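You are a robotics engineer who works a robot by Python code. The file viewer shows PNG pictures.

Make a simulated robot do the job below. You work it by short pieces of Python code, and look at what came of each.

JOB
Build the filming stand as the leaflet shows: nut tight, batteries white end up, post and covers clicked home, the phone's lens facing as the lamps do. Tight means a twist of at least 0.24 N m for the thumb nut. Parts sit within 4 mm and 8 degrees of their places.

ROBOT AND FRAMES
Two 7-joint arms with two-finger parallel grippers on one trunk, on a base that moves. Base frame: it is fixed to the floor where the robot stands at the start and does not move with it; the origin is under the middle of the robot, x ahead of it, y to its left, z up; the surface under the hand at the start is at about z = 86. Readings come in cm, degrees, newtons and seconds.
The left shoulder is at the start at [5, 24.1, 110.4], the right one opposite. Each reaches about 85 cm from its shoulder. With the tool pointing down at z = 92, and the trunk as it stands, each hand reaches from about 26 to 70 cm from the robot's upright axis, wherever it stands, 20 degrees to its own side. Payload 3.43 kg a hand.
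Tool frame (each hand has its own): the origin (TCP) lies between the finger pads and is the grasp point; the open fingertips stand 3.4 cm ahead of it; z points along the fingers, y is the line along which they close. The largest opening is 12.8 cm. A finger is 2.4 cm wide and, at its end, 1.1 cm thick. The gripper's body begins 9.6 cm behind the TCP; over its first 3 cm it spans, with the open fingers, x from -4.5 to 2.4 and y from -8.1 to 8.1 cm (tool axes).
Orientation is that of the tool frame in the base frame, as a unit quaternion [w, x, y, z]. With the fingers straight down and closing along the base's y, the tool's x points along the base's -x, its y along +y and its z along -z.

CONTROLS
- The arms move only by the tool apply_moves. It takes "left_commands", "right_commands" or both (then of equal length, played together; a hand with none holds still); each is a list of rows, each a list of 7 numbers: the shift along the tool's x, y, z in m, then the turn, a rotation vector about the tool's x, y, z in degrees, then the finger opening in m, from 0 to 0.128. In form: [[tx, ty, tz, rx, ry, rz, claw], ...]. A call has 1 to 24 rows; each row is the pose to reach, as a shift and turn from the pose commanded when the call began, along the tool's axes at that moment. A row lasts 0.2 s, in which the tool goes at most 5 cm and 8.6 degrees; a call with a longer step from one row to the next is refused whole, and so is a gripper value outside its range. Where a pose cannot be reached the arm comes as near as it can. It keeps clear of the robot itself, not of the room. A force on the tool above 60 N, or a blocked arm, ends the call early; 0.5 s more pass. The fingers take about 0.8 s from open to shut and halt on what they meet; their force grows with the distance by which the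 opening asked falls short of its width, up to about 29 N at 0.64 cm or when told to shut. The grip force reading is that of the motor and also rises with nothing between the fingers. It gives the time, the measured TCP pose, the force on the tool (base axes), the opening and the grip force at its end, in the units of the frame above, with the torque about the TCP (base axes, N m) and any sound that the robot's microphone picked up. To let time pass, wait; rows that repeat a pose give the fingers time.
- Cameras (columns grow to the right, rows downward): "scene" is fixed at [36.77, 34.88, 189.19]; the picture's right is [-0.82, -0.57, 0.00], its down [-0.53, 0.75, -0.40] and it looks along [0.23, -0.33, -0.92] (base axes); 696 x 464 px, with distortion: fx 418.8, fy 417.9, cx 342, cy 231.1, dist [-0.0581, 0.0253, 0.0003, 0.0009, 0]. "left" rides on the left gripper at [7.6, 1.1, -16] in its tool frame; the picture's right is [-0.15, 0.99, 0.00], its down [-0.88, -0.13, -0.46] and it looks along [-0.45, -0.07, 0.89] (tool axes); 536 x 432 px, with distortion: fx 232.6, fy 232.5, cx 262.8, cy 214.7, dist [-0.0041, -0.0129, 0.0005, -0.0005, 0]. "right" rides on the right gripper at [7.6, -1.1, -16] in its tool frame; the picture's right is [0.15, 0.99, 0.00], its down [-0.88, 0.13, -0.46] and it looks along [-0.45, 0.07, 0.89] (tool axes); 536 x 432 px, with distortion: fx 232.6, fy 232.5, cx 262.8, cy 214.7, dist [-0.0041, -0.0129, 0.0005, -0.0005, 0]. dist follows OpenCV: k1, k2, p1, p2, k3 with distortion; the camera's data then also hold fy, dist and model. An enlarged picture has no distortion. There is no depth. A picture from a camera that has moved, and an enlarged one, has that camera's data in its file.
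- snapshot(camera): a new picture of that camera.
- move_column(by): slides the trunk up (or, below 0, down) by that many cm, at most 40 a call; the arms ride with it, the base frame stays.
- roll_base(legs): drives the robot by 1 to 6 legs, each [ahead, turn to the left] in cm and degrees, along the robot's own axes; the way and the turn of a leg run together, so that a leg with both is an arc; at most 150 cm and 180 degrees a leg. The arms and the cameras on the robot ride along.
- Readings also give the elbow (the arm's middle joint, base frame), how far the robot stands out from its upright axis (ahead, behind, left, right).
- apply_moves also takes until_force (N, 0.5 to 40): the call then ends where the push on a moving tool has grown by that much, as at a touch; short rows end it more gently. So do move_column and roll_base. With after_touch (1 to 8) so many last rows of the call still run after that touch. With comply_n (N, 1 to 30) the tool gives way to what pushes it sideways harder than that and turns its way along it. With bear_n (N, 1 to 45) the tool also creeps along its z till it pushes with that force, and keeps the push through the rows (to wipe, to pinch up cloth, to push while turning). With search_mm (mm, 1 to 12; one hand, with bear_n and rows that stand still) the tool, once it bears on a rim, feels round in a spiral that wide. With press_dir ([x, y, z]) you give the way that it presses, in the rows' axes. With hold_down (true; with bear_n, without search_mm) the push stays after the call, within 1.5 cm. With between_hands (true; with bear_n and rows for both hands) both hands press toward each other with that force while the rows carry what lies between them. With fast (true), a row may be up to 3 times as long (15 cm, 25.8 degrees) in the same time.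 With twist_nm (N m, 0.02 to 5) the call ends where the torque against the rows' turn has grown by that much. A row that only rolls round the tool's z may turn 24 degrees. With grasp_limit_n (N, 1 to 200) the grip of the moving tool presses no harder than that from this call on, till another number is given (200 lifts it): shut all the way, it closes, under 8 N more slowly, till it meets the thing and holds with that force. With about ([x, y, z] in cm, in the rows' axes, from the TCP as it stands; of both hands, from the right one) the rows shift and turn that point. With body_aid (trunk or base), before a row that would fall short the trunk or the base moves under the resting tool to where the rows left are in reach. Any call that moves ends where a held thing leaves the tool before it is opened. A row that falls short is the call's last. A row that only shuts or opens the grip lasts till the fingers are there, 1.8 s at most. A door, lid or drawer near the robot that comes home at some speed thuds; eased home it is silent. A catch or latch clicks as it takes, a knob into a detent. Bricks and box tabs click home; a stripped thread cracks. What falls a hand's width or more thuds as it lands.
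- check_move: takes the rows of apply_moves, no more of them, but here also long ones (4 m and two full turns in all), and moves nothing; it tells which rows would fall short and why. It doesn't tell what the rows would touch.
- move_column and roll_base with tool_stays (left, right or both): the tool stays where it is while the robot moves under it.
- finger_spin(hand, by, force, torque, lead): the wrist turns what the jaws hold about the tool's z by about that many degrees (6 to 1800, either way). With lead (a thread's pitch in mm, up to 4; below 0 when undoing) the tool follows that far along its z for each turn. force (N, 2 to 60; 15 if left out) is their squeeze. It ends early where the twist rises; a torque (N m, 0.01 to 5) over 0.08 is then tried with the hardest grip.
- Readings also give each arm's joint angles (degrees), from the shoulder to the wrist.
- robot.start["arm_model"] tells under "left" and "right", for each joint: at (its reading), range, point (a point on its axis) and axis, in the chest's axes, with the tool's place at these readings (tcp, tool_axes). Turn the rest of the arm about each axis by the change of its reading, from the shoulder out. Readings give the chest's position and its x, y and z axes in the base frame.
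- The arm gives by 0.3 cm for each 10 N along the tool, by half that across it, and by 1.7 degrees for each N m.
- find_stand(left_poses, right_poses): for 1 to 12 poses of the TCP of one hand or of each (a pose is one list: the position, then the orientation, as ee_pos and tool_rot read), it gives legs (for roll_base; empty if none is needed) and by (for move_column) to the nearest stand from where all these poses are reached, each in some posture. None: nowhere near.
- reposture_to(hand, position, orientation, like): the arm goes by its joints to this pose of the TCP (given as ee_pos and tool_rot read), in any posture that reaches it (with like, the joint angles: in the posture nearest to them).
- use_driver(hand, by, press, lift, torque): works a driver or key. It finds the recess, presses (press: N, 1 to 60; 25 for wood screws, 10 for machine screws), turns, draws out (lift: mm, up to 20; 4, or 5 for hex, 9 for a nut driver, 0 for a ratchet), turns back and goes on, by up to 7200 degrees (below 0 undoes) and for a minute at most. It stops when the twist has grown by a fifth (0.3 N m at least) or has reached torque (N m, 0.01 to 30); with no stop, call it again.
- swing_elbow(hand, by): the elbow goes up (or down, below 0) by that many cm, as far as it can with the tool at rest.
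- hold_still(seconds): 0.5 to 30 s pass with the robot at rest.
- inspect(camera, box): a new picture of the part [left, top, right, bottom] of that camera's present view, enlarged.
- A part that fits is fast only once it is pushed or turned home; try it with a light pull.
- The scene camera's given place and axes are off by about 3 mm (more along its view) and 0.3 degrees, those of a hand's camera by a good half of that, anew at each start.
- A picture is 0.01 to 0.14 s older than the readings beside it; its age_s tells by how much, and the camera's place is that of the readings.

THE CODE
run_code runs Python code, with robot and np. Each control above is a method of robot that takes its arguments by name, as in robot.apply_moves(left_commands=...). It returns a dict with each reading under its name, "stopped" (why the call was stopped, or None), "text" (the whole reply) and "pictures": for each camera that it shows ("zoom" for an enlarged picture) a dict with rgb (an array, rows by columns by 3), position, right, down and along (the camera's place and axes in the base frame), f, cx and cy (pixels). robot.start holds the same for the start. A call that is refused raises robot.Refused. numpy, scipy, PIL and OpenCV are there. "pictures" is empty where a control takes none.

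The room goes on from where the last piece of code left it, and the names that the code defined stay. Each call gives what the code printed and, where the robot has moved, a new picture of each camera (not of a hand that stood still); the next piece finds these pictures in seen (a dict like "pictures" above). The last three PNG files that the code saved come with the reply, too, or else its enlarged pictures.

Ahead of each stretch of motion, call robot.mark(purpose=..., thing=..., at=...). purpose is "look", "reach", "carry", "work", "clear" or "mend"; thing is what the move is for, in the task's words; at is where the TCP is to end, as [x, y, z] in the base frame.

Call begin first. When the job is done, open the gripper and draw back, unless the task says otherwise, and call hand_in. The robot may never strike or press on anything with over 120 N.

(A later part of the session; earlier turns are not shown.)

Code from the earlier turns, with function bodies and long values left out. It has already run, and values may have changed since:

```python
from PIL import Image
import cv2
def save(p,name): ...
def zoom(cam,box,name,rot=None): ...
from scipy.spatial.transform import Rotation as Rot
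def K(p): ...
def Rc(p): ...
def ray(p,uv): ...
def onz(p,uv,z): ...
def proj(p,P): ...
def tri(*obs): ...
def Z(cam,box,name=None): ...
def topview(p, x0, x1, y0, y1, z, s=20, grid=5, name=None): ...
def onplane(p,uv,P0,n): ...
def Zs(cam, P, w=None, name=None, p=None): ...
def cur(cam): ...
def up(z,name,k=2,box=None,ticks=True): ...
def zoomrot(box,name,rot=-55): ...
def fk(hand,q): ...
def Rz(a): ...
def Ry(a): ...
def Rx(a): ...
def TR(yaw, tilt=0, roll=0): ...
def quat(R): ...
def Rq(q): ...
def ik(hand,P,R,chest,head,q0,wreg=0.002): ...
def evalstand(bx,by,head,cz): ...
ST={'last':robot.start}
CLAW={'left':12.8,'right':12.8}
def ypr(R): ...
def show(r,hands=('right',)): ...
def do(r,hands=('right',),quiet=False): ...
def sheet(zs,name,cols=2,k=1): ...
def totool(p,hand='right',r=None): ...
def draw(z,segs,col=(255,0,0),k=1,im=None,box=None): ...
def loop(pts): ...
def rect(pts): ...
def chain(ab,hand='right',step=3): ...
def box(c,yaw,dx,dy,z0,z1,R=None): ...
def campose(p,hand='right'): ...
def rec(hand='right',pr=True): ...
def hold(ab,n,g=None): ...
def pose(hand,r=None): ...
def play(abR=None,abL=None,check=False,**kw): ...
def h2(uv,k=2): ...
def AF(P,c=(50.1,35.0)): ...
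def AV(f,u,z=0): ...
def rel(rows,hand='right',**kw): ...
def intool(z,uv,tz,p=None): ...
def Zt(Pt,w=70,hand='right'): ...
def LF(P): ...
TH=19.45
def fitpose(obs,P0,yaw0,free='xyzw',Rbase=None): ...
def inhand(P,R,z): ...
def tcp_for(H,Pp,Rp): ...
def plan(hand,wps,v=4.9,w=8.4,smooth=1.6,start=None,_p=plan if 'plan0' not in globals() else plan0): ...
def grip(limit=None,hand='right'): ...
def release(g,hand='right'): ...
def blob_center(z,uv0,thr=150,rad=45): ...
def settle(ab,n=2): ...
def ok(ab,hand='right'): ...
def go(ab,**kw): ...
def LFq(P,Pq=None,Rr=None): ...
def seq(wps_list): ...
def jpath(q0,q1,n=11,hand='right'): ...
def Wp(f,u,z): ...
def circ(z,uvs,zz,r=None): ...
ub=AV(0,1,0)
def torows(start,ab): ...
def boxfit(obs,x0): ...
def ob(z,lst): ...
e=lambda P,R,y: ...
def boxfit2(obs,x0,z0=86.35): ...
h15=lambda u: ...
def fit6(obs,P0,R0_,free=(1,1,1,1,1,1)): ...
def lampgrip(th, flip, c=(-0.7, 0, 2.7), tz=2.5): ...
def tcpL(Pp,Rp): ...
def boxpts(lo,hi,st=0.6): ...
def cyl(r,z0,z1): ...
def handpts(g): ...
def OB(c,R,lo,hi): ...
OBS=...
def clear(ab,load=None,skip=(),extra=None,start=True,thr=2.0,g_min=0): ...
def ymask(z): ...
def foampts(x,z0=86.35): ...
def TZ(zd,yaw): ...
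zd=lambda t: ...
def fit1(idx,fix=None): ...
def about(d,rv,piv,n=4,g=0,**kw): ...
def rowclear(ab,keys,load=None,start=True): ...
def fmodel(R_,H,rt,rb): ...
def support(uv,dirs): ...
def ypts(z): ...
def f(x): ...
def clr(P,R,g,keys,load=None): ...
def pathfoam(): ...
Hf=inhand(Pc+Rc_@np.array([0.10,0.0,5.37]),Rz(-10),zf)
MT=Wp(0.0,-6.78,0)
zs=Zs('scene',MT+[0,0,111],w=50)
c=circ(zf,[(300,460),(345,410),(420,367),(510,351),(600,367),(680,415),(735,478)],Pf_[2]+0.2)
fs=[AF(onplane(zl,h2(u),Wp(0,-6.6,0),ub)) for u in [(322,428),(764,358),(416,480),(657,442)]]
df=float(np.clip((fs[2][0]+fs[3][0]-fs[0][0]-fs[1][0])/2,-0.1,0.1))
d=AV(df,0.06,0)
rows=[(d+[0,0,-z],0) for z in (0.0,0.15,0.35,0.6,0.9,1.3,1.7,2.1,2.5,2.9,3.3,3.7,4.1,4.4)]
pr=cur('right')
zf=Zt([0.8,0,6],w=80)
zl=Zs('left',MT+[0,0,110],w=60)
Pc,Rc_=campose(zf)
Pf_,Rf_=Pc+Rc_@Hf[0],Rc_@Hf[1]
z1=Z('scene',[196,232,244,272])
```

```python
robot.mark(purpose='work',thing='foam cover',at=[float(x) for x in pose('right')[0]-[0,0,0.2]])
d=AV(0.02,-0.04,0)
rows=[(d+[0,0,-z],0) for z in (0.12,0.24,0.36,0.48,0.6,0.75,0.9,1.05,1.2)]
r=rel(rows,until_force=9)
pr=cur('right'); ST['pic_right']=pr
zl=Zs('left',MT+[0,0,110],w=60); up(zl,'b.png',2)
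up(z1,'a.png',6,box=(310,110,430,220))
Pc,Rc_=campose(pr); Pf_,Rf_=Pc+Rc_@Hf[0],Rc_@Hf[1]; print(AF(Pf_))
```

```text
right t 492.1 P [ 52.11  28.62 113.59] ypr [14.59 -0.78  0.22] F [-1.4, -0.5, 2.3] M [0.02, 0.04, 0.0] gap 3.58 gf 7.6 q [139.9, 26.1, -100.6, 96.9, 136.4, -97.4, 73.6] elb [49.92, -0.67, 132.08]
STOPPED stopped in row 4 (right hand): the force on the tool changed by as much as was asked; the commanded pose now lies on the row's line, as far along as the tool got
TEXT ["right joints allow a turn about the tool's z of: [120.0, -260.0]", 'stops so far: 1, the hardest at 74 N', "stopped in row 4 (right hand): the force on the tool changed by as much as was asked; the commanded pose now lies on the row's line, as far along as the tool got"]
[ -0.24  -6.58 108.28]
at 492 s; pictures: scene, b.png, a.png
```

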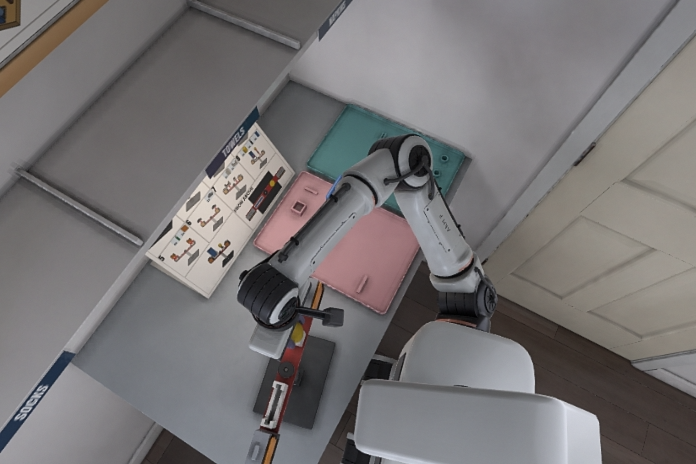

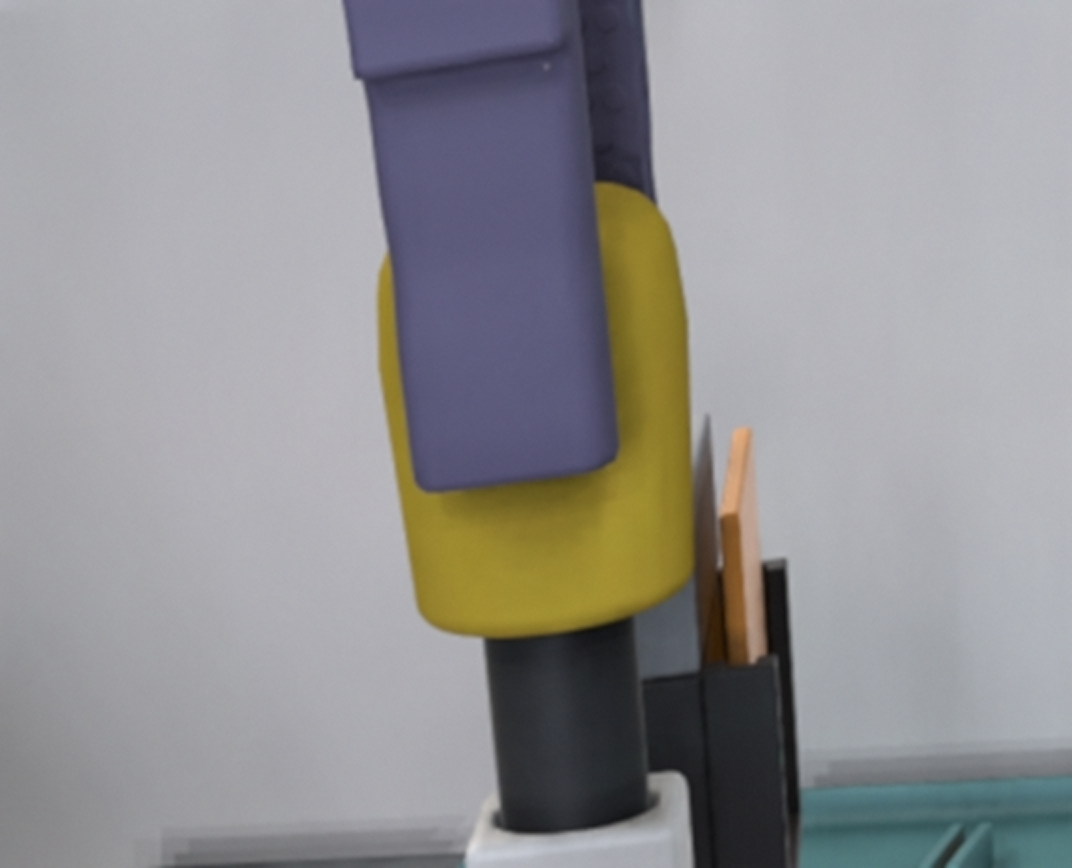

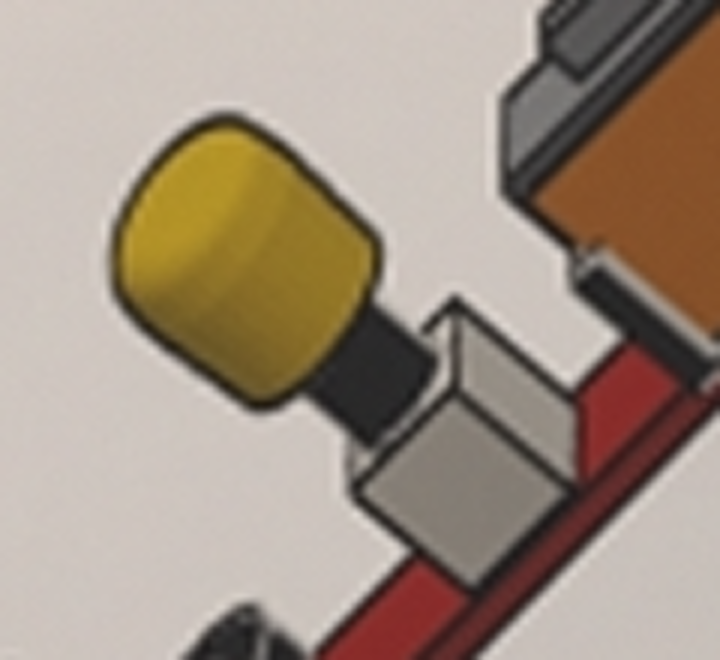

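```python
OBS['foam']=OB(Wp(0,-6.7,0),Rz(TH),[-1.95,-2.05,108],[1.95,2.05,113.3])
PC=np.array([67.03,-5.4,0]); Rp=TR(6,15)
Pgp=PC+[0,0,99.1]-Rp@np.array([0.047,0.02,1.5]); Php=Pgp-Rp[:,2]*4.5
print(Pgp,Pgp+Rp[:,2]*3.4,Php+Rp[:,2]*3.4)
def pathphone():
    P,R=pose('right')
    return plan('right',[dict(P=P+[0,0,3.2],g=5.6,v=2.8),dict(P=P+AV(1.0,0,5.8),g=5.8,v=4),dict(P=Wp(3.5,-16,118.5),R=TR(12,4),g=7),dict(P=Php+[-1.6,3.5,4.5],R=Rp,g=9.0),dict(P=Php+[-0.5,0,1.8],g=9.0,v=4),dict(P=Php,g=9.0,v=3)])
CL=CLAW['right']; CLAW['right']=5.6
ab=pathphone()
rowclear(ab,['foam','handleR','phone','shelf'])
clear(ab,thr=3.5)
CLAW['right']=CL
Hp=(Rp.T@(PC+[0,0,86.45]-Pgp),Rp.T@Rz(6))
LOADP=boxpts([-0.42,-3.52,0],[0.42,3.52,14.55])@Hp[1].T+Hp[0]
CR=Wp(0,6.45,0)
Pt,Rt=tcp_for(Hp,CR+[0,0,108.4],Rz(TH)); print(Pt,AF(Pt),ypr(Rt))
for sg in (1,-1):
    a2=plan('right',[dict(P=Pgp,R=Rp)],start=ab[-1][:2])
    a3=plan('right',[dict(P=Pgp+[0,0,3],v=2.5),dict(P=Wp(-0.6+sg*5.5,-33,114),R=TR(12,15)),dict(P=Wp(-0.6+sg*7,-15,122),R=Rt),dict(P=Wp(-0.6+sg*6.5,3.5,124.5)),dict(P=Pt+AV(sg*1.2,0,1.3),v=4),dict(P=Pt,v=2)],start=a2[-1][:2])
    print(sg,len(a3),ok(ab+a2+a3)); chain(a3)
```

```text
[ 66.69113857  -5.45572594 100.56105323] [67.56630268 -5.36374248 97.27690543] [ 66.40799725  -5.48548529 101.62357164]
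0 [ -0.23  -6.69 113.59] [15. -1.  0.] 5.6 {'foam': [0.6, 9.9], 'handleR': [3.1, 14.0], 'phone': [31.0, 33.5], 'shelf': [18.9, 14.5]}
1 [ -0.23  -6.69 114.42] [15. -1.  0.] 5.6 {'foam': [0.6, 10.7], 'handleR': [3.5, 14.9], 'phone': [31.2, 34.1], 'shelf': [18.7, 14.5]}
2 [  0.05  -6.71 116.85] [15. -1.  0.] 5.7 {'foam': [0.7, 13.1], 'handleR': [5.2, 17.3], 'phone': [32.0, 35.7], 'shelf': [17.9, 14.3]}
3 [  1.06  -8.26 118.8 ] [14.  0.  0.] 6.0 {'foam': [2.1, 15.1], 'handleR': [6.4, 19.3], 'phone': [31.2, 36.1], 'shelf': [16.6, 13.4]}
4 [  2.37 -12.16 118.87] [13.  2.  0.] 6.5 {'foam': [2.1, 15.1], 'handleR': [6.3, 19.3], 'phone': [27.6, 33.9], 'shelf': [14.8, 11.9]}
5 [  3.14 -16.58 118.07] [12.  4. -0.] 7.0 {'foam': [3.5, 14.2], 'handleR': [5.9, 18.4], 'phone': [23.3, 30.9], 'shelf': [13.5, 10.6]}
6 [  2.91 -20.93 116.6 ] [11.  6. -0.] 7.4 {'foam': [7.3, 13.1], 'handleR': [4.6, 16.8], 'phone': [18.9, 27.7], 'shelf': [13.4, 10.4]}
7 [  2.4  -25.25 114.93] [10.  8. -0.] 7.8 {'foam': [10.9, 13.3], 'handleR': [5.2, 15.0], 'phone': [14.5, 24.7], 'shelf': [13.8, 10.6]}
8 [  1.89 -29.58 113.26] [ 9. 10. -0.] 8.2 {'foam': [15.0, 15.0], 'handleR': [8.5, 14.0], 'phone': [10.5, 22.3], 'shelf': [14.4, 10.9]}
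9 [  1.37 -33.9  111.59] [ 7. 12. -0.] 8.5 {'foam': [19.0, 17.8], 'handleR': [12.0, 14.5], 'phone': [7.5, 20.5], 'shelf': [15.1, 11.3]}
10 [  0.9  -38.11 109.87] [ 6. 14. -0.] 8.9 {'foam': [22.8, 21.1], 'handleR': [15.8, 16.2], 'phone': [5.7, 18.8], 'shelf': [16.1, 11.5]}
11 [  0.66 -41.55 107.82] [ 6. 15. -0.] 9.0 {'foam': [25.9, 24.0], 'handleR': [19.1, 18.1], 'phone': [3.6, 16.7], 'shelf': [17.0, 11.3]}
12 [  0.85 -43.19 105.74] [ 6. 15.  0.] 9.0 {'foam': [27.4, 25.4], 'handleR': [20.5, 18.9], 'phone': [1.7, 14.5], 'shelf': [18.1, 11.1]}
13 [  1.04 -43.4  104.91] [ 6. 15.  0.] 9.0 {'foam': [27.6, 25.5], 'handleR': [20.5, 18.9], 'phone': [1.1, 13.7], 'shelf': [18.6, 11.1]}
clearance [(0.31, 'foam', 'finger', 'row 2.00'), (1.11, 'phone', 'finger', 'row 13.00'), (1.46, 'mic', 'finger', 'row 1.00'), (2.26, 'lampR', 'finger', 'row 0.00'), (3.12, 'handleR', 'finger', 'row 0.00')]
[ 47.63564652  40.94889858 122.51105323] [ -0.34   6.43 122.51] [19.45 15.    0.  ]
1 17 True
[ 66.7  -5.5 101.3] 0.0 [ 134.   90. -106.  115.   92. -103.   37.] elb [ 41. -24. 111.] wr [ 61.  -6. 124.]
[ 66.1   0.9 109.6] 0.0 [ 139.   75. -102.  109.  103. -108.   44.] elb [ 45. -21. 117.] wr [ 60.  -0. 132.]
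[ 64.   12.1 117. ] 0.0 [ 141.   54.  -97.  100.  114. -108.   53.] elb [ 49. -14. 125.] wr [ 58.  11. 140.]
[ 60.5  24.5 122.1] 0.0 [ 141.   32.  -94.   87.  121. -107.   58.] elb [ 50.  -4. 131.] wr [ 55.  23. 145.]
[ 55.6  37.3 124.1] 0.0 [ 142.    9.  -92.   70.  124. -105.   64.] elb [ 48.   8. 135.] wr [ 50.  35. 147.]
[ 48.   41.1 122.9] 0.0 [ 145.    2.  -89.   73.  129. -103.   75.] elb [ 45.  11. 136.] wr [ 42.  39. 146.]
[ 47.6  40.9 122.5] 0.0 [ 145.    3.  -89.   75.  129. -102.   76.] elb [ 45.  11. 136.] wr [ 42.  39. 145.]
CHECK right hand would fall short: row 21, 22, 23, 24 (row 21: the arm would meet the robot's body; short by 2.9 cm and 0.0 degrees; the last pose is in reach with the trunk moved by -5.0 cm; with body_aid the robot looks for a place from which the rows are in reach)
-1 17 False
[ 66.7  -5.5 101.3] 0.0 [ 134.   90. -106.  115.   92. -103.   37.] elb [ 41. -24. 111.] wr [ 61.  -6. 124.]
[ 60.5  -1.5 109.3] 0.0 [ 143.   84.  -99.  119.  107. -115.   48.] elb [ 42. -23. 114.] wr [ 54.  -2. 132.]
[ 52.9   7.4 116.7] 0.0 [ 152.   66.  -93.  119.  128. -115.   65.] elb [ 44. -19. 123.] wr [ 47.   6. 139.]
[ 47.6  19.5 122. ] 0.0 [ 154.   41.  -90.  108.  137. -107.   74.] elb [ 45. -10. 133.] wr [ 42.  17. 145.]
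[ 43.3  33.  124.1] 0.0 [ 155.   15.  -89.   90.  139. -102.   80.] elb [ 43.   3. 138.] wr [ 37.  31. 147.]
[ 47.2  40.8 123. ] 0.0 [ 149.    3.  -93.   74.  133. -100.   74.] elb [ 44.  10. 137.] wr [ 41.  39. 146.]
[ 47.6  40.9 122.5] 0.0 [ 149.    3.  -94.   75.  133. -100.   74.] elb [ 44.  10. 137.] wr [ 42.  39. 145.]
at 492 s; pictures: scene
```

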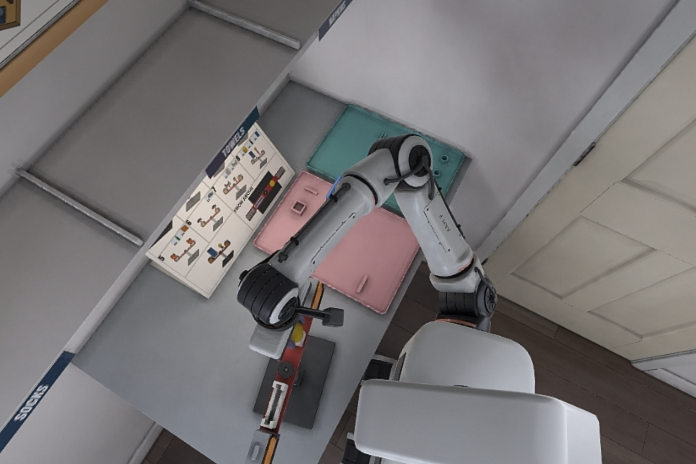

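```python
Rp=TR(6,12)
Pgp=PC+[0,0,99.1]-Rp@np.array([0.047,0.02,1.5]); Php=Pgp-Rp[:,2]*4.5
def pathphone():
    P,R=pose('right')
    return plan('right',[dict(P=P+[0,0,3.4],g=6.0,v=2.8),dict(P=P+AV(1.0,0,6.8),g=6.0,v=4),dict(P=Wp(3.5,-17,119),R=TR(12,4),g=7),dict(P=Php+[-1.4,3.5,4.5],R=Rp,g=9.0),dict(P=Php+[-0.4,0,1.8],g=9.0,v=4),dict(P=Php,g=9.0,v=3)])
CL=CLAW['right']; CLAW['right']=6.0
ab=pathphone()
clear(ab,thr=3.5); clear(ab[3:],start=False,thr=3.5)
CLAW['right']=CL
Hp=(Rp.T@(PC+[0,0,86.45]-Pgp),Rp.T@Rz(6))
Pt,Rt=tcp_for(Hp,CR+[0,0,108.4],Rz(TH))
a2=plan('right',[dict(P=Pgp,R=Rp)],start=ab[-1][:2])
a3=plan('right',[dict(P=Pgp+[0,0,3],v=2.5),dict(P=Wp(5,-33,114),R=TR(12,12)),dict(P=Wp(6.4,-15,122),R=Rt),dict(P=Wp(6,3.5,124.5)),dict(P=Pt+AV(1.2,0,1.3),v=4),dict(P=Pt,v=2)],start=a2[-1][:2])
a4=plan('right',[dict(P=Pt-[0,0,5])],start=a3[-1][:2]); a5=plan('right',[dict(P=Pt+[0,0,1]),dict(P=Pt+AV(0,-12,2)),dict(P=Pt+AV(-2,-25,-2))],start=a4[-1][:2])
print(ok(ab+a2+a3+a4+a5))
```

```text
clearance [(0.66, 'foam', 'finger', 'row 2.00'), (1.11, 'phone', 'finger', 'row 13.00'), (1.65, 'mic', 'finger', 'row 1.25'), (2.18, 'lampR', 'finger', 'row 0.00'), (2.93, 'handleR', 'finger', 'row 0.00')]
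clearance [(1.11, 'phone', 'finger', 'row 9.00'), (2.58, 'foam', 'finger', 'row 0.50')]
True
at 492 s; pictures: scene
```

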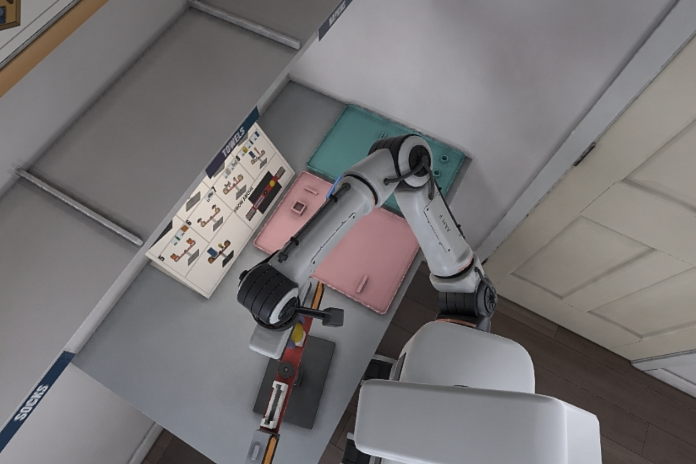

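```python
P,R=pose('right')
robot.mark(purpose='clear',thing='foam cover',at=[float(x) for x in P+[0,0,6]])
r=release(6.0)
ab=pathphone()
c=clear(ab,thr=2.0); assert min(x[0] for x in c)>0.5
robot.mark(purpose='reach',thing='phone',at=[float(x) for x in Pgp])
r=go(settle(ab,1))
pr=cur('right'); ST['pic_right']=pr
zp=Zs('right',PC+[0,0,96],w=170,p=pr); up(zp,'a.png',2)
zs=Zs('scene',Wp(0,0,105),w=150); up(zs,'b.png',2)
zl=Zs('left',Wp(0,0,108),w=70); up(zl,'c.png',2)
print(Php,campose(zp)[0],ypr(campose(zp)[1]))
```

```text
right t 492.8 P [ 52.14  28.51 113.56] ypr [14.59 -0.78  0.22] F [0.2, 0.2, -0.2] M [-0.03, -0.03, -0.01] gap 6.01 gf 0.0 q [139.9, 26.2, -100.6, 97.0, 136.4, -97.5, 73.5] elb [49.95, -0.94, 131.71]
TEXT ["right joints allow a turn about the tool's z of: [120.0, -260.0]", 'stops so far: 1, the hardest at 74 N']
clearance [(0.54, 'foam', 'finger', 'row 2.00'), (1.11, 'phone', 'finger', 'row 13.00'), (1.65, 'mic', 'finger', 'row 0.00')]
right t 496.0 P [ 66.29  -5.17 105.04] ypr [ 6.1  11.85  0.06] F [0.5, -0.6, 0.5] M [-0.02, 0.03, -0.01] gap 9.01 gf 0.0 q [139.0, 84.3, -107.5, 109.1, 97.7, -108.5, 37.2] elb [42.13, -23.5, 113.63]
TEXT ["right joints allow a turn about the tool's z of: [130.0, -210.0]", 'stops so far: 1, the hardest at 74 N']
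[ 65.83717529  -5.54548109 104.97865745] [ 66.28930326  -5.1828181  105.06179207] [ 6.2656536  11.8503332  -0.04522932]
at 496 s; pictures: scene, right, a.png, b.png, c.png
```

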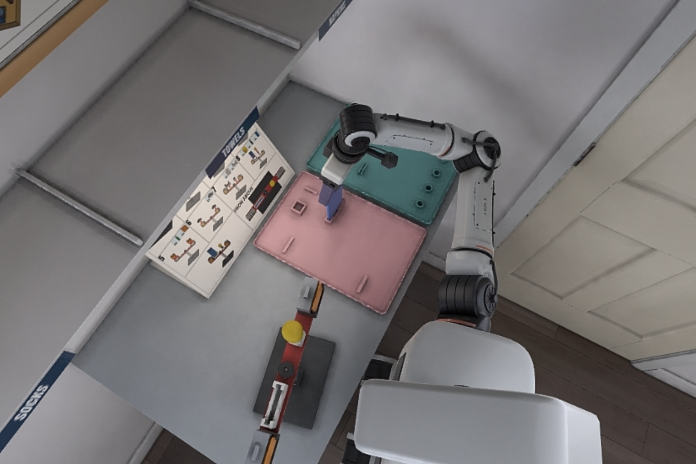

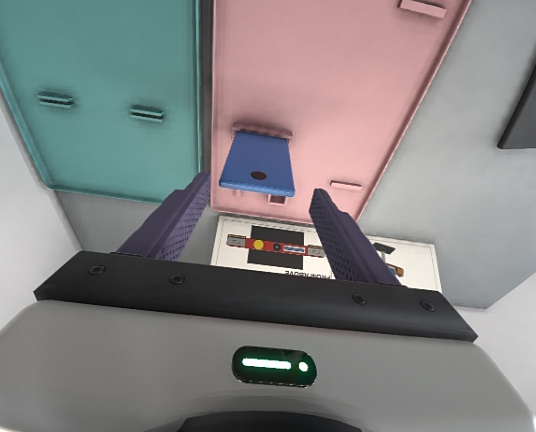

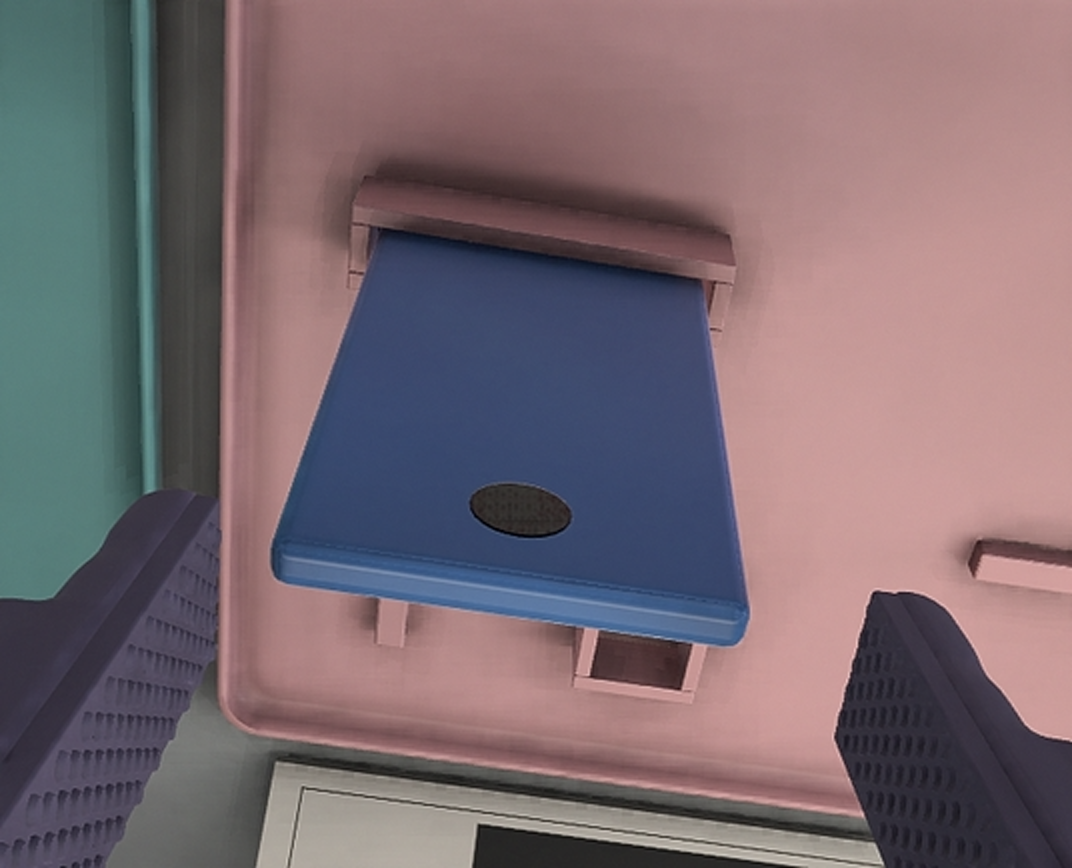

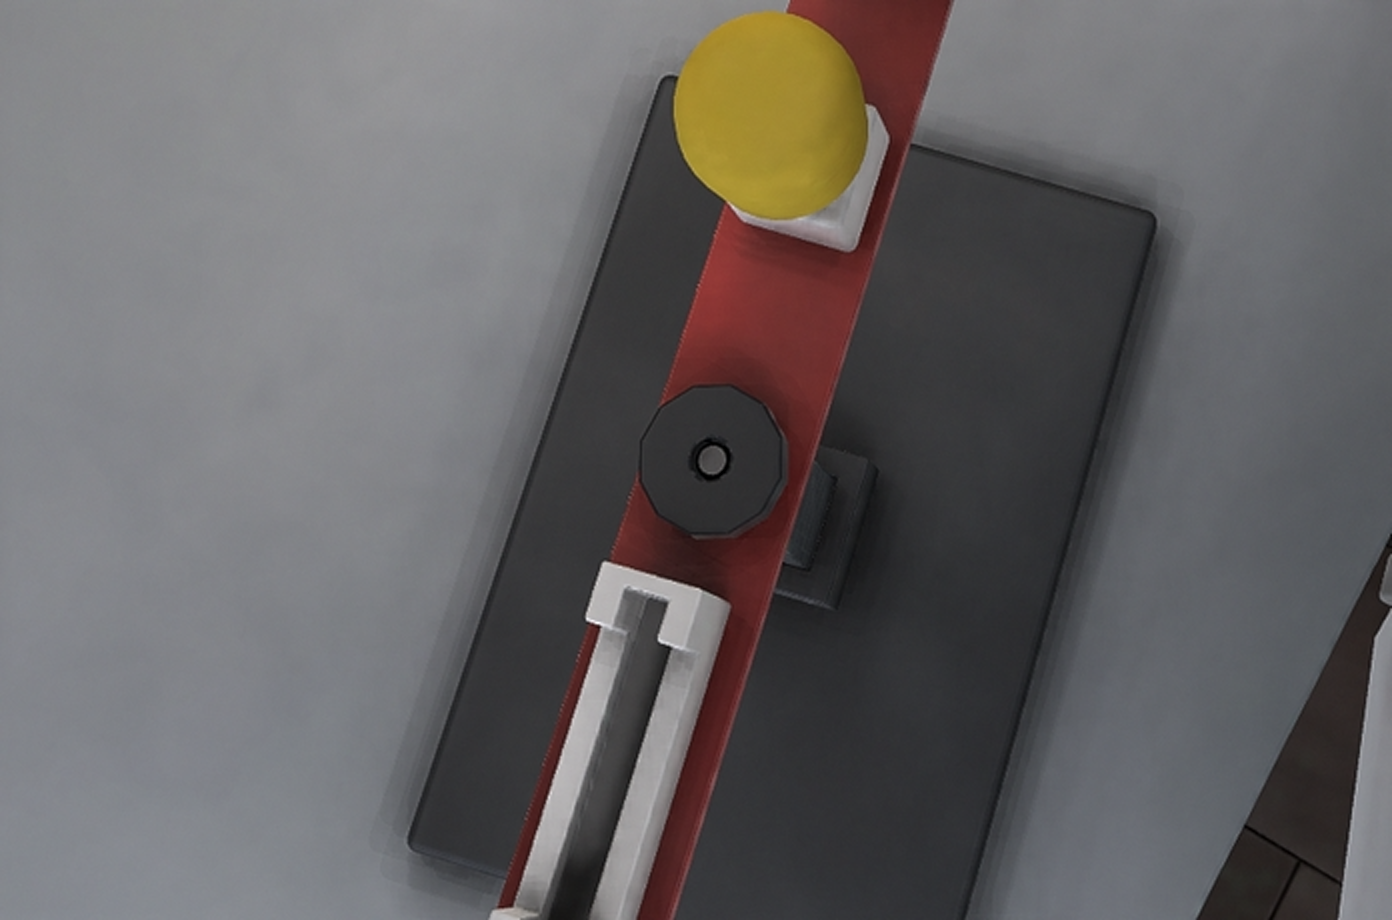

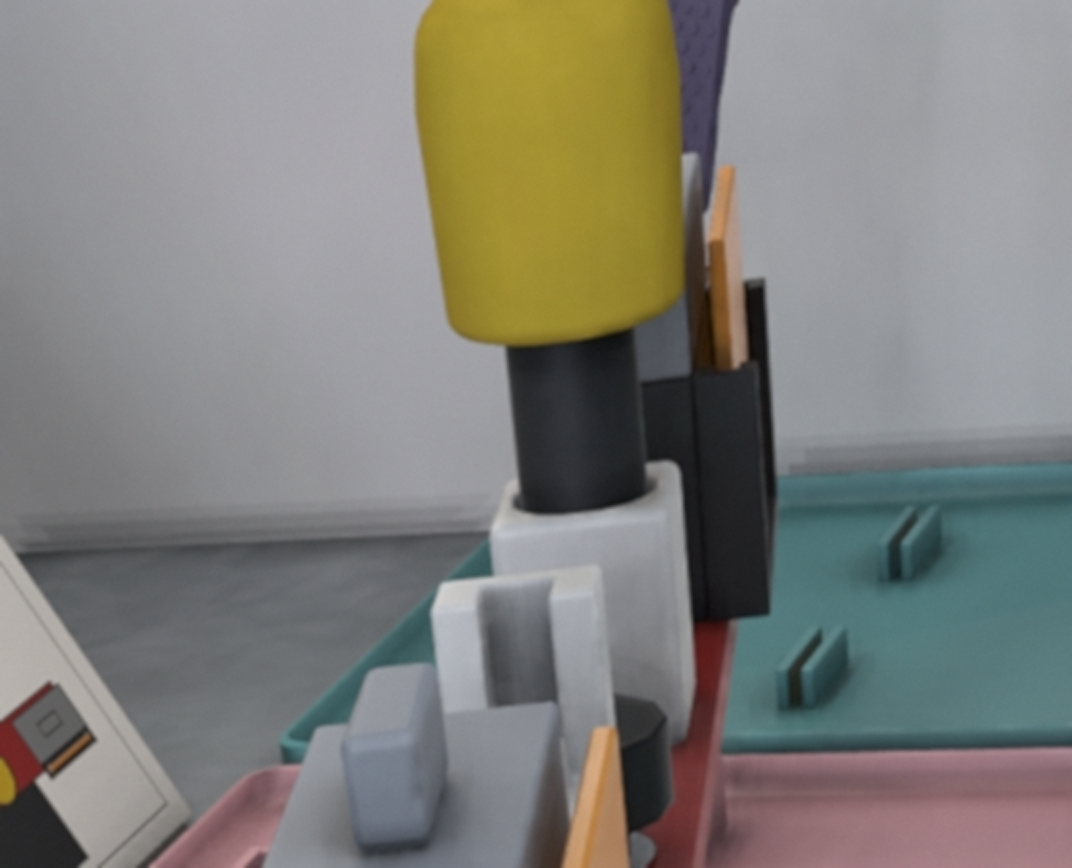

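```python
def bpts(z):
    a=np.asarray(z['rgb']).astype(float); m=(a[...,2]>1.25*a[...,0])&(a[...,2]>1.12*a[...,1])&((a[...,2]-a[...,0])>0.38*a[...,2])
    m=cv2.morphologyEx(m.astype(np.uint8),cv2.MORPH_OPEN,np.ones((3,3),np.uint8))
    n,lab,st,_=cv2.connectedComponentsWithStats(m); k=1+np.argmax(st[1:,4]); return lab==k
tc=[onz(zp,h2(u),100.9) for u in [(273,540),(750,605),(744,649),(270,582)]]; print(np.round(tc,2)); print(rect(tc))
for zz in (86.6,87.0): print([onz(zp,h2(u),zz).round(2) for u in [(380,229),(703,280)]])
hc=[onz(zp,h2(u),87.6) for u in [(352,206),(735,265),(724,345),(348,287)]]; print('holder',np.round(hc,2),rect(hc))
z2=Zs('right',PC+[0,0,100.5],w=100,p=pr); up(z2,'a.png',2)
z3=Zs('right',PC+[0,0,87.5],w=80,p=pr); up(z3,'b.png',2)
zc=Zs('scene',Wp(0,6.55,106),w=80); up(zc,'c.png',2)
```

```text
[[ 67.2   -9.05 100.9 ]
 [ 66.4   -2.09 100.9 ]
 [ 67.17  -1.92 100.9 ]
 [ 67.91  -8.99 100.9 ]]
(array([ 67.17,  -5.51, 100.9 ]), array([7.  , 0.78, 7.12, 0.72]), array([ 6.5, 12.9,  6. ,  4.2]), 6.3)
[array([67.66, -9.14, 86.6 ]), array([66.89, -1.87, 86.6 ])]
[array([67.52, -9.12, 87.  ]), array([66.75, -1.93, 87.  ])]
holder [[66.97 -9.75 87.6 ]
 [66.05 -1.47 87.6 ]
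 [67.83 -1.11 87.6 ]
 [68.74 -9.54 87.6 ]] (array([67.4 , -5.47, 87.6 ]), array([8.33, 1.82, 8.47, 1.78]), array([ 6.3, 11.3,  6.1,  6.8]), 6.36)
at 496 s; pictures: a.png, b.png, c.png
```

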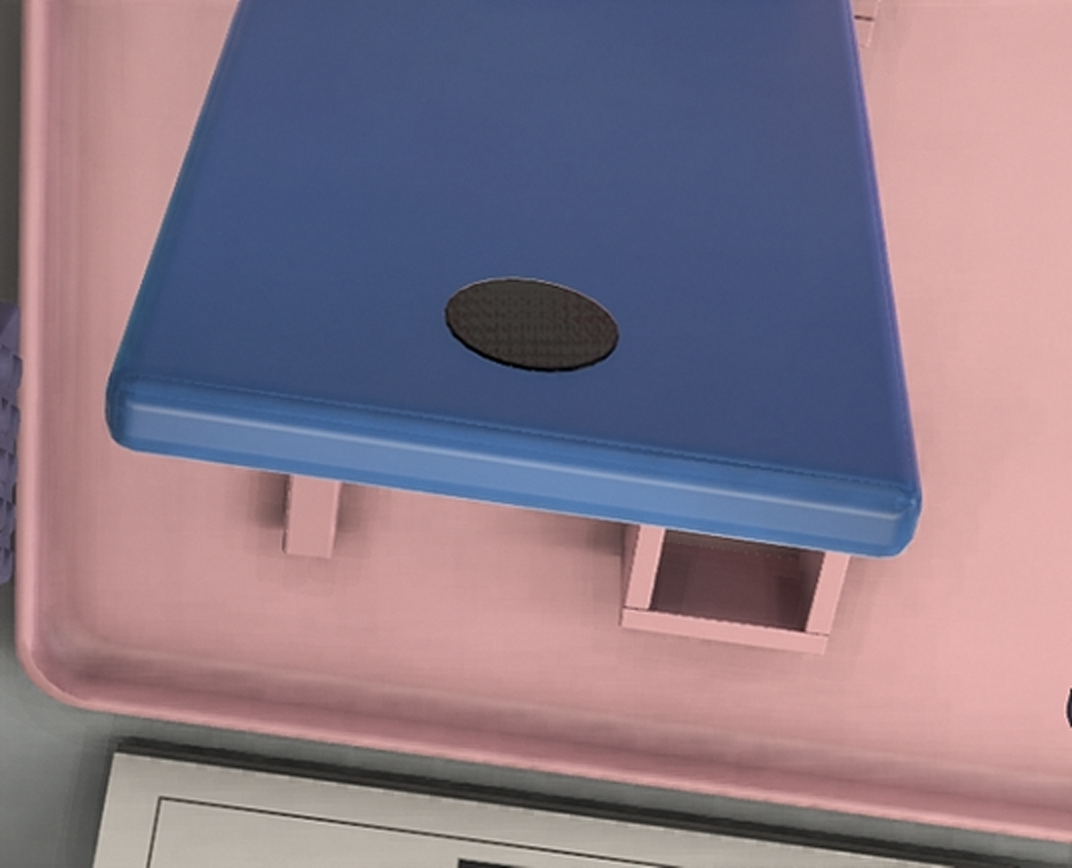

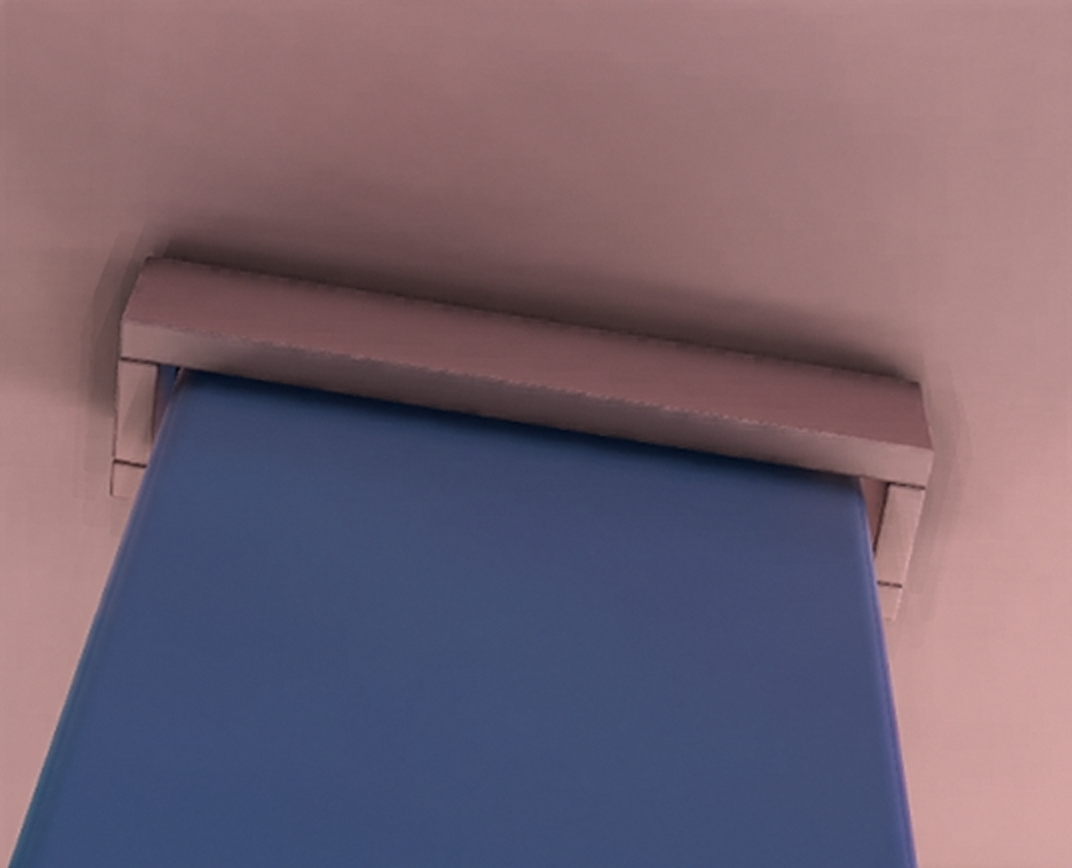

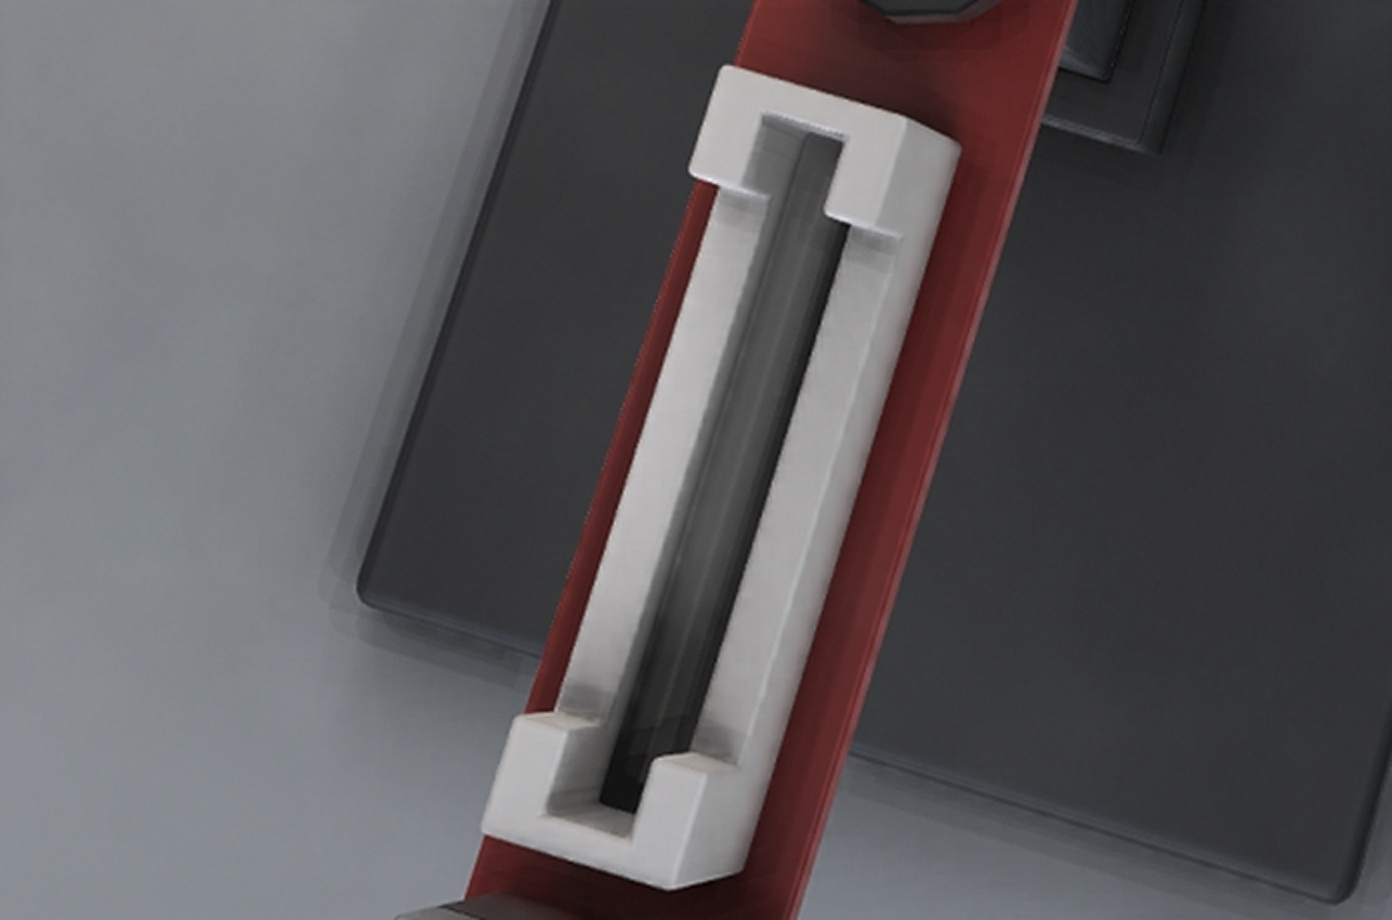

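```python
cc=[onz(zc,h2(u),107.1) for u in [(723,63),(909,117),(672,892),(479,833)]]; print('cradle',rect(cc),AF(np.mean(cc,0)))
sl=[onz(zc,h2(u),107.1) for u in [(763,112),(850,137),(631,841),(544,815)]]; print('slot',rect(sl),AF(np.mean(sl,0)))
b1,b2=[onz(zc,h2(u),102.2) for u in [(1062,10),(797,910)]]; print('bar edge yaw',np.degrees(np.arctan2(*(b2-b1)[[1,0]]))-90)
PC=np.array([67.35,-5.49,0]); Rp=TR(6.3,12); OBS['phone']=OB(PC,Rz(6.3),[-0.45,-3.6,86],[0.45,3.6,100.8])
Pgp=PC+[0,0,98.8]-Rp@np.array([0.047,0.02,1.5])
P,R=pose('right'); Pc=campose(zp)[0]; Pest=Pc+0.45*(Php-Pc)
ab=plan('right',[dict(P=P+(Pgp-Pest),R=Rp,g=8.6,v=2.4)])
c=clear(ab,thr=4)
r=go(settle(ab,1),until_force=6)
pr=cur('right'); ST['pic_right']=pr
zp=Zs('right',PC+[0,0,96],w=170,p=pr); up(zp,'a.png',2)
Pc,Rc_=campose(zp); print(Pgp,Pc,ypr(Rc_))
```

```text
cradle (array([ 47.78,  41.21, 107.1 ]), array([2.17, 8.01, 2.17, 8.  ]), array([20. , 19.9, 19.9, 19.9]), 19.87) [ -0.12   6.62 107.1 ]
slot (array([ 47.77,  41.21, 107.1 ]), array([1.01, 7.29, 0.98, 7.29]), array([20.1, 19.7, 20.2, 20. ]), 19.87) [ -0.13   6.63 107.1 ]
bar edge yaw 20.14292281396959
clearance [(0.49, 'phone', 'finger', 'row 1.25')]
right t 498.4 P [ 67.17  -5.59 100.01] ypr [ 6.1  11.96  0.05] F [0.0, 0.4, -0.8] M [0.0, -0.01, 0.01] gap 8.65 gf 0.0 q [133.4, 88.1, -109.7, 111.9, 93.0, -101.8, 35.9] elb [41.17, -24.36, 111.93]
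TEXT ["right joints allow a turn about the tool's z of: [130.0, -200.0]", 'stops so far: 1, the hardest at 74 N']
[ 67.08790584  -5.53905698 100.27699325] [67.18570148 -5.5430863  99.99220721] [ 6.16397593 12.0169606  -0.10244098]
at 498 s; pictures: scene, right, a.png
```

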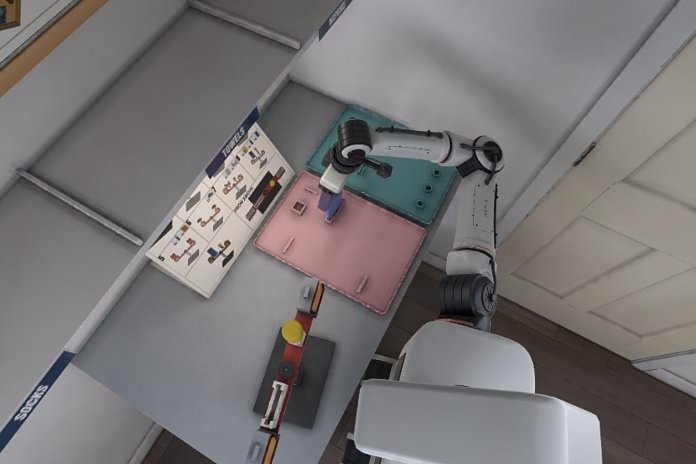

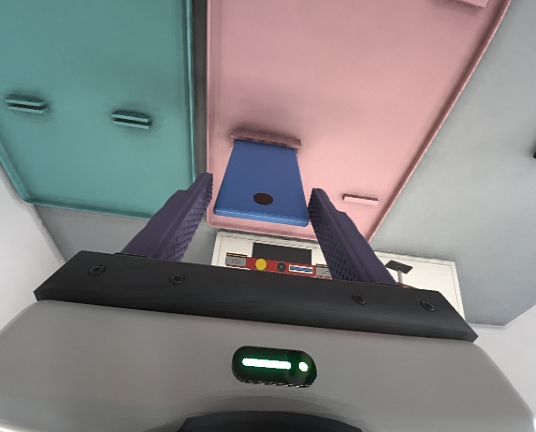

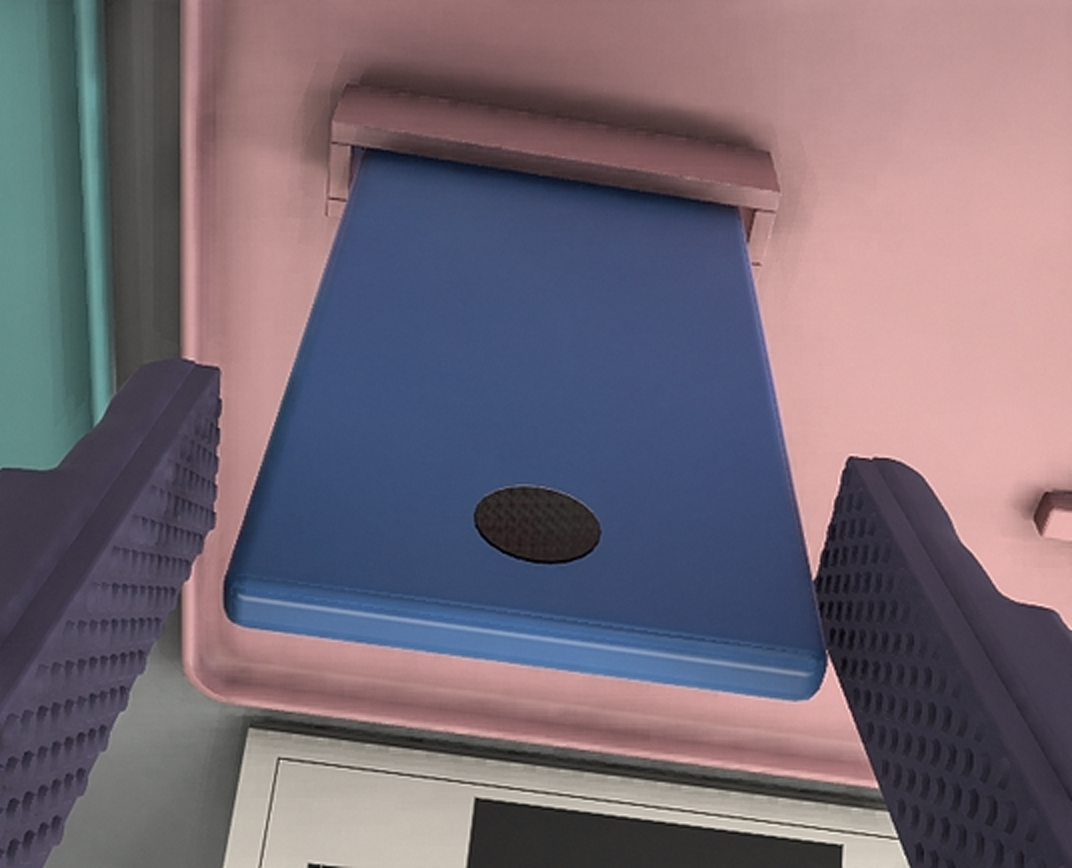

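```python
print('lens',tri((z2,h2((532,324))),(zp,h2((538,524)))))
print('top mid',tri((z2,h2((514,468))),(zp,h2((527,645)))))
for zz in (100.4,100.65):
    tc=[onz(zp,h2(u),zz) for u in [(226,580),(828,656),(820,703),(223,622)]]; print(zz,rect(tc),(Rc_.T@(np.mean(tc,0)-Pc)).round(2))
hc=[onz(zp,h2(u),87.6) for u in [(332,121),(781,191),(768,283),(327,214)]]; print('holder',rect(hc))
```

```text
lens (array([66.66, -5.56, 99.25]), [0.02, 0.02])
top mid (array([ 66.9 ,  -5.56, 101.32]), [0.02, 0.02])
100.4 (array([ 67.57,  -5.4 , 100.4 ]), array([7.25, 0.76, 7.39, 0.65]), array([ 6.6, 14.1,  5.8,  3.6]), 6.22) [-0.47  0.1  -0.32]
100.65 (array([ 67.37,  -5.44, 100.65]), array([7.12, 0.75, 7.25, 0.64]), array([ 6.6, 14.1,  5.8,  3.6]), 6.22) [-0.32  0.08 -0.6 ]
holder (array([67.43, -5.39, 87.6 ]), array([8.38, 1.86, 8.59, 1.8 ]), array([ 6. , 12.6,  5.7,  6.3]), 6.04)
at 498 s; pictures: none, as the robot has not moved
```

```python
d=Rc_[:,1]*0.05
r=rel([(d,7.8),(d,0),(d,0)],grasp_limit_n=25)
pr=cur('right'); ST['pic_right']=pr
zp=Zt([1.2,0,5],w=170); up(zp,'a.png',2)
Pc,Rc_=campose(zp); print(Pc,ypr(Rc_))
```

```text
right t 499.8 P [ 67.14  -5.58 100.11] ypr [ 6.7  11.95 -0.12] F [-1.0, -0.6, -0.8] M [0.02, 0.01, 0.01] gap 7.14 gf 22.4 q [133.4, 88.0, -109.6, 111.8, 93.2, -101.9, 35.4] elb [41.1, -24.09, 111.93]
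TEXT ["right joints allow a turn about the tool's z of: [130.0, -200.0]", 'stops so far: 1, the hardest at 74 N']
[ 67.20096748  -5.57302763 100.15396524] [ 6.71164072 12.01693407  0.00024708]
at 500 s; pictures: scene, right, a.png
```

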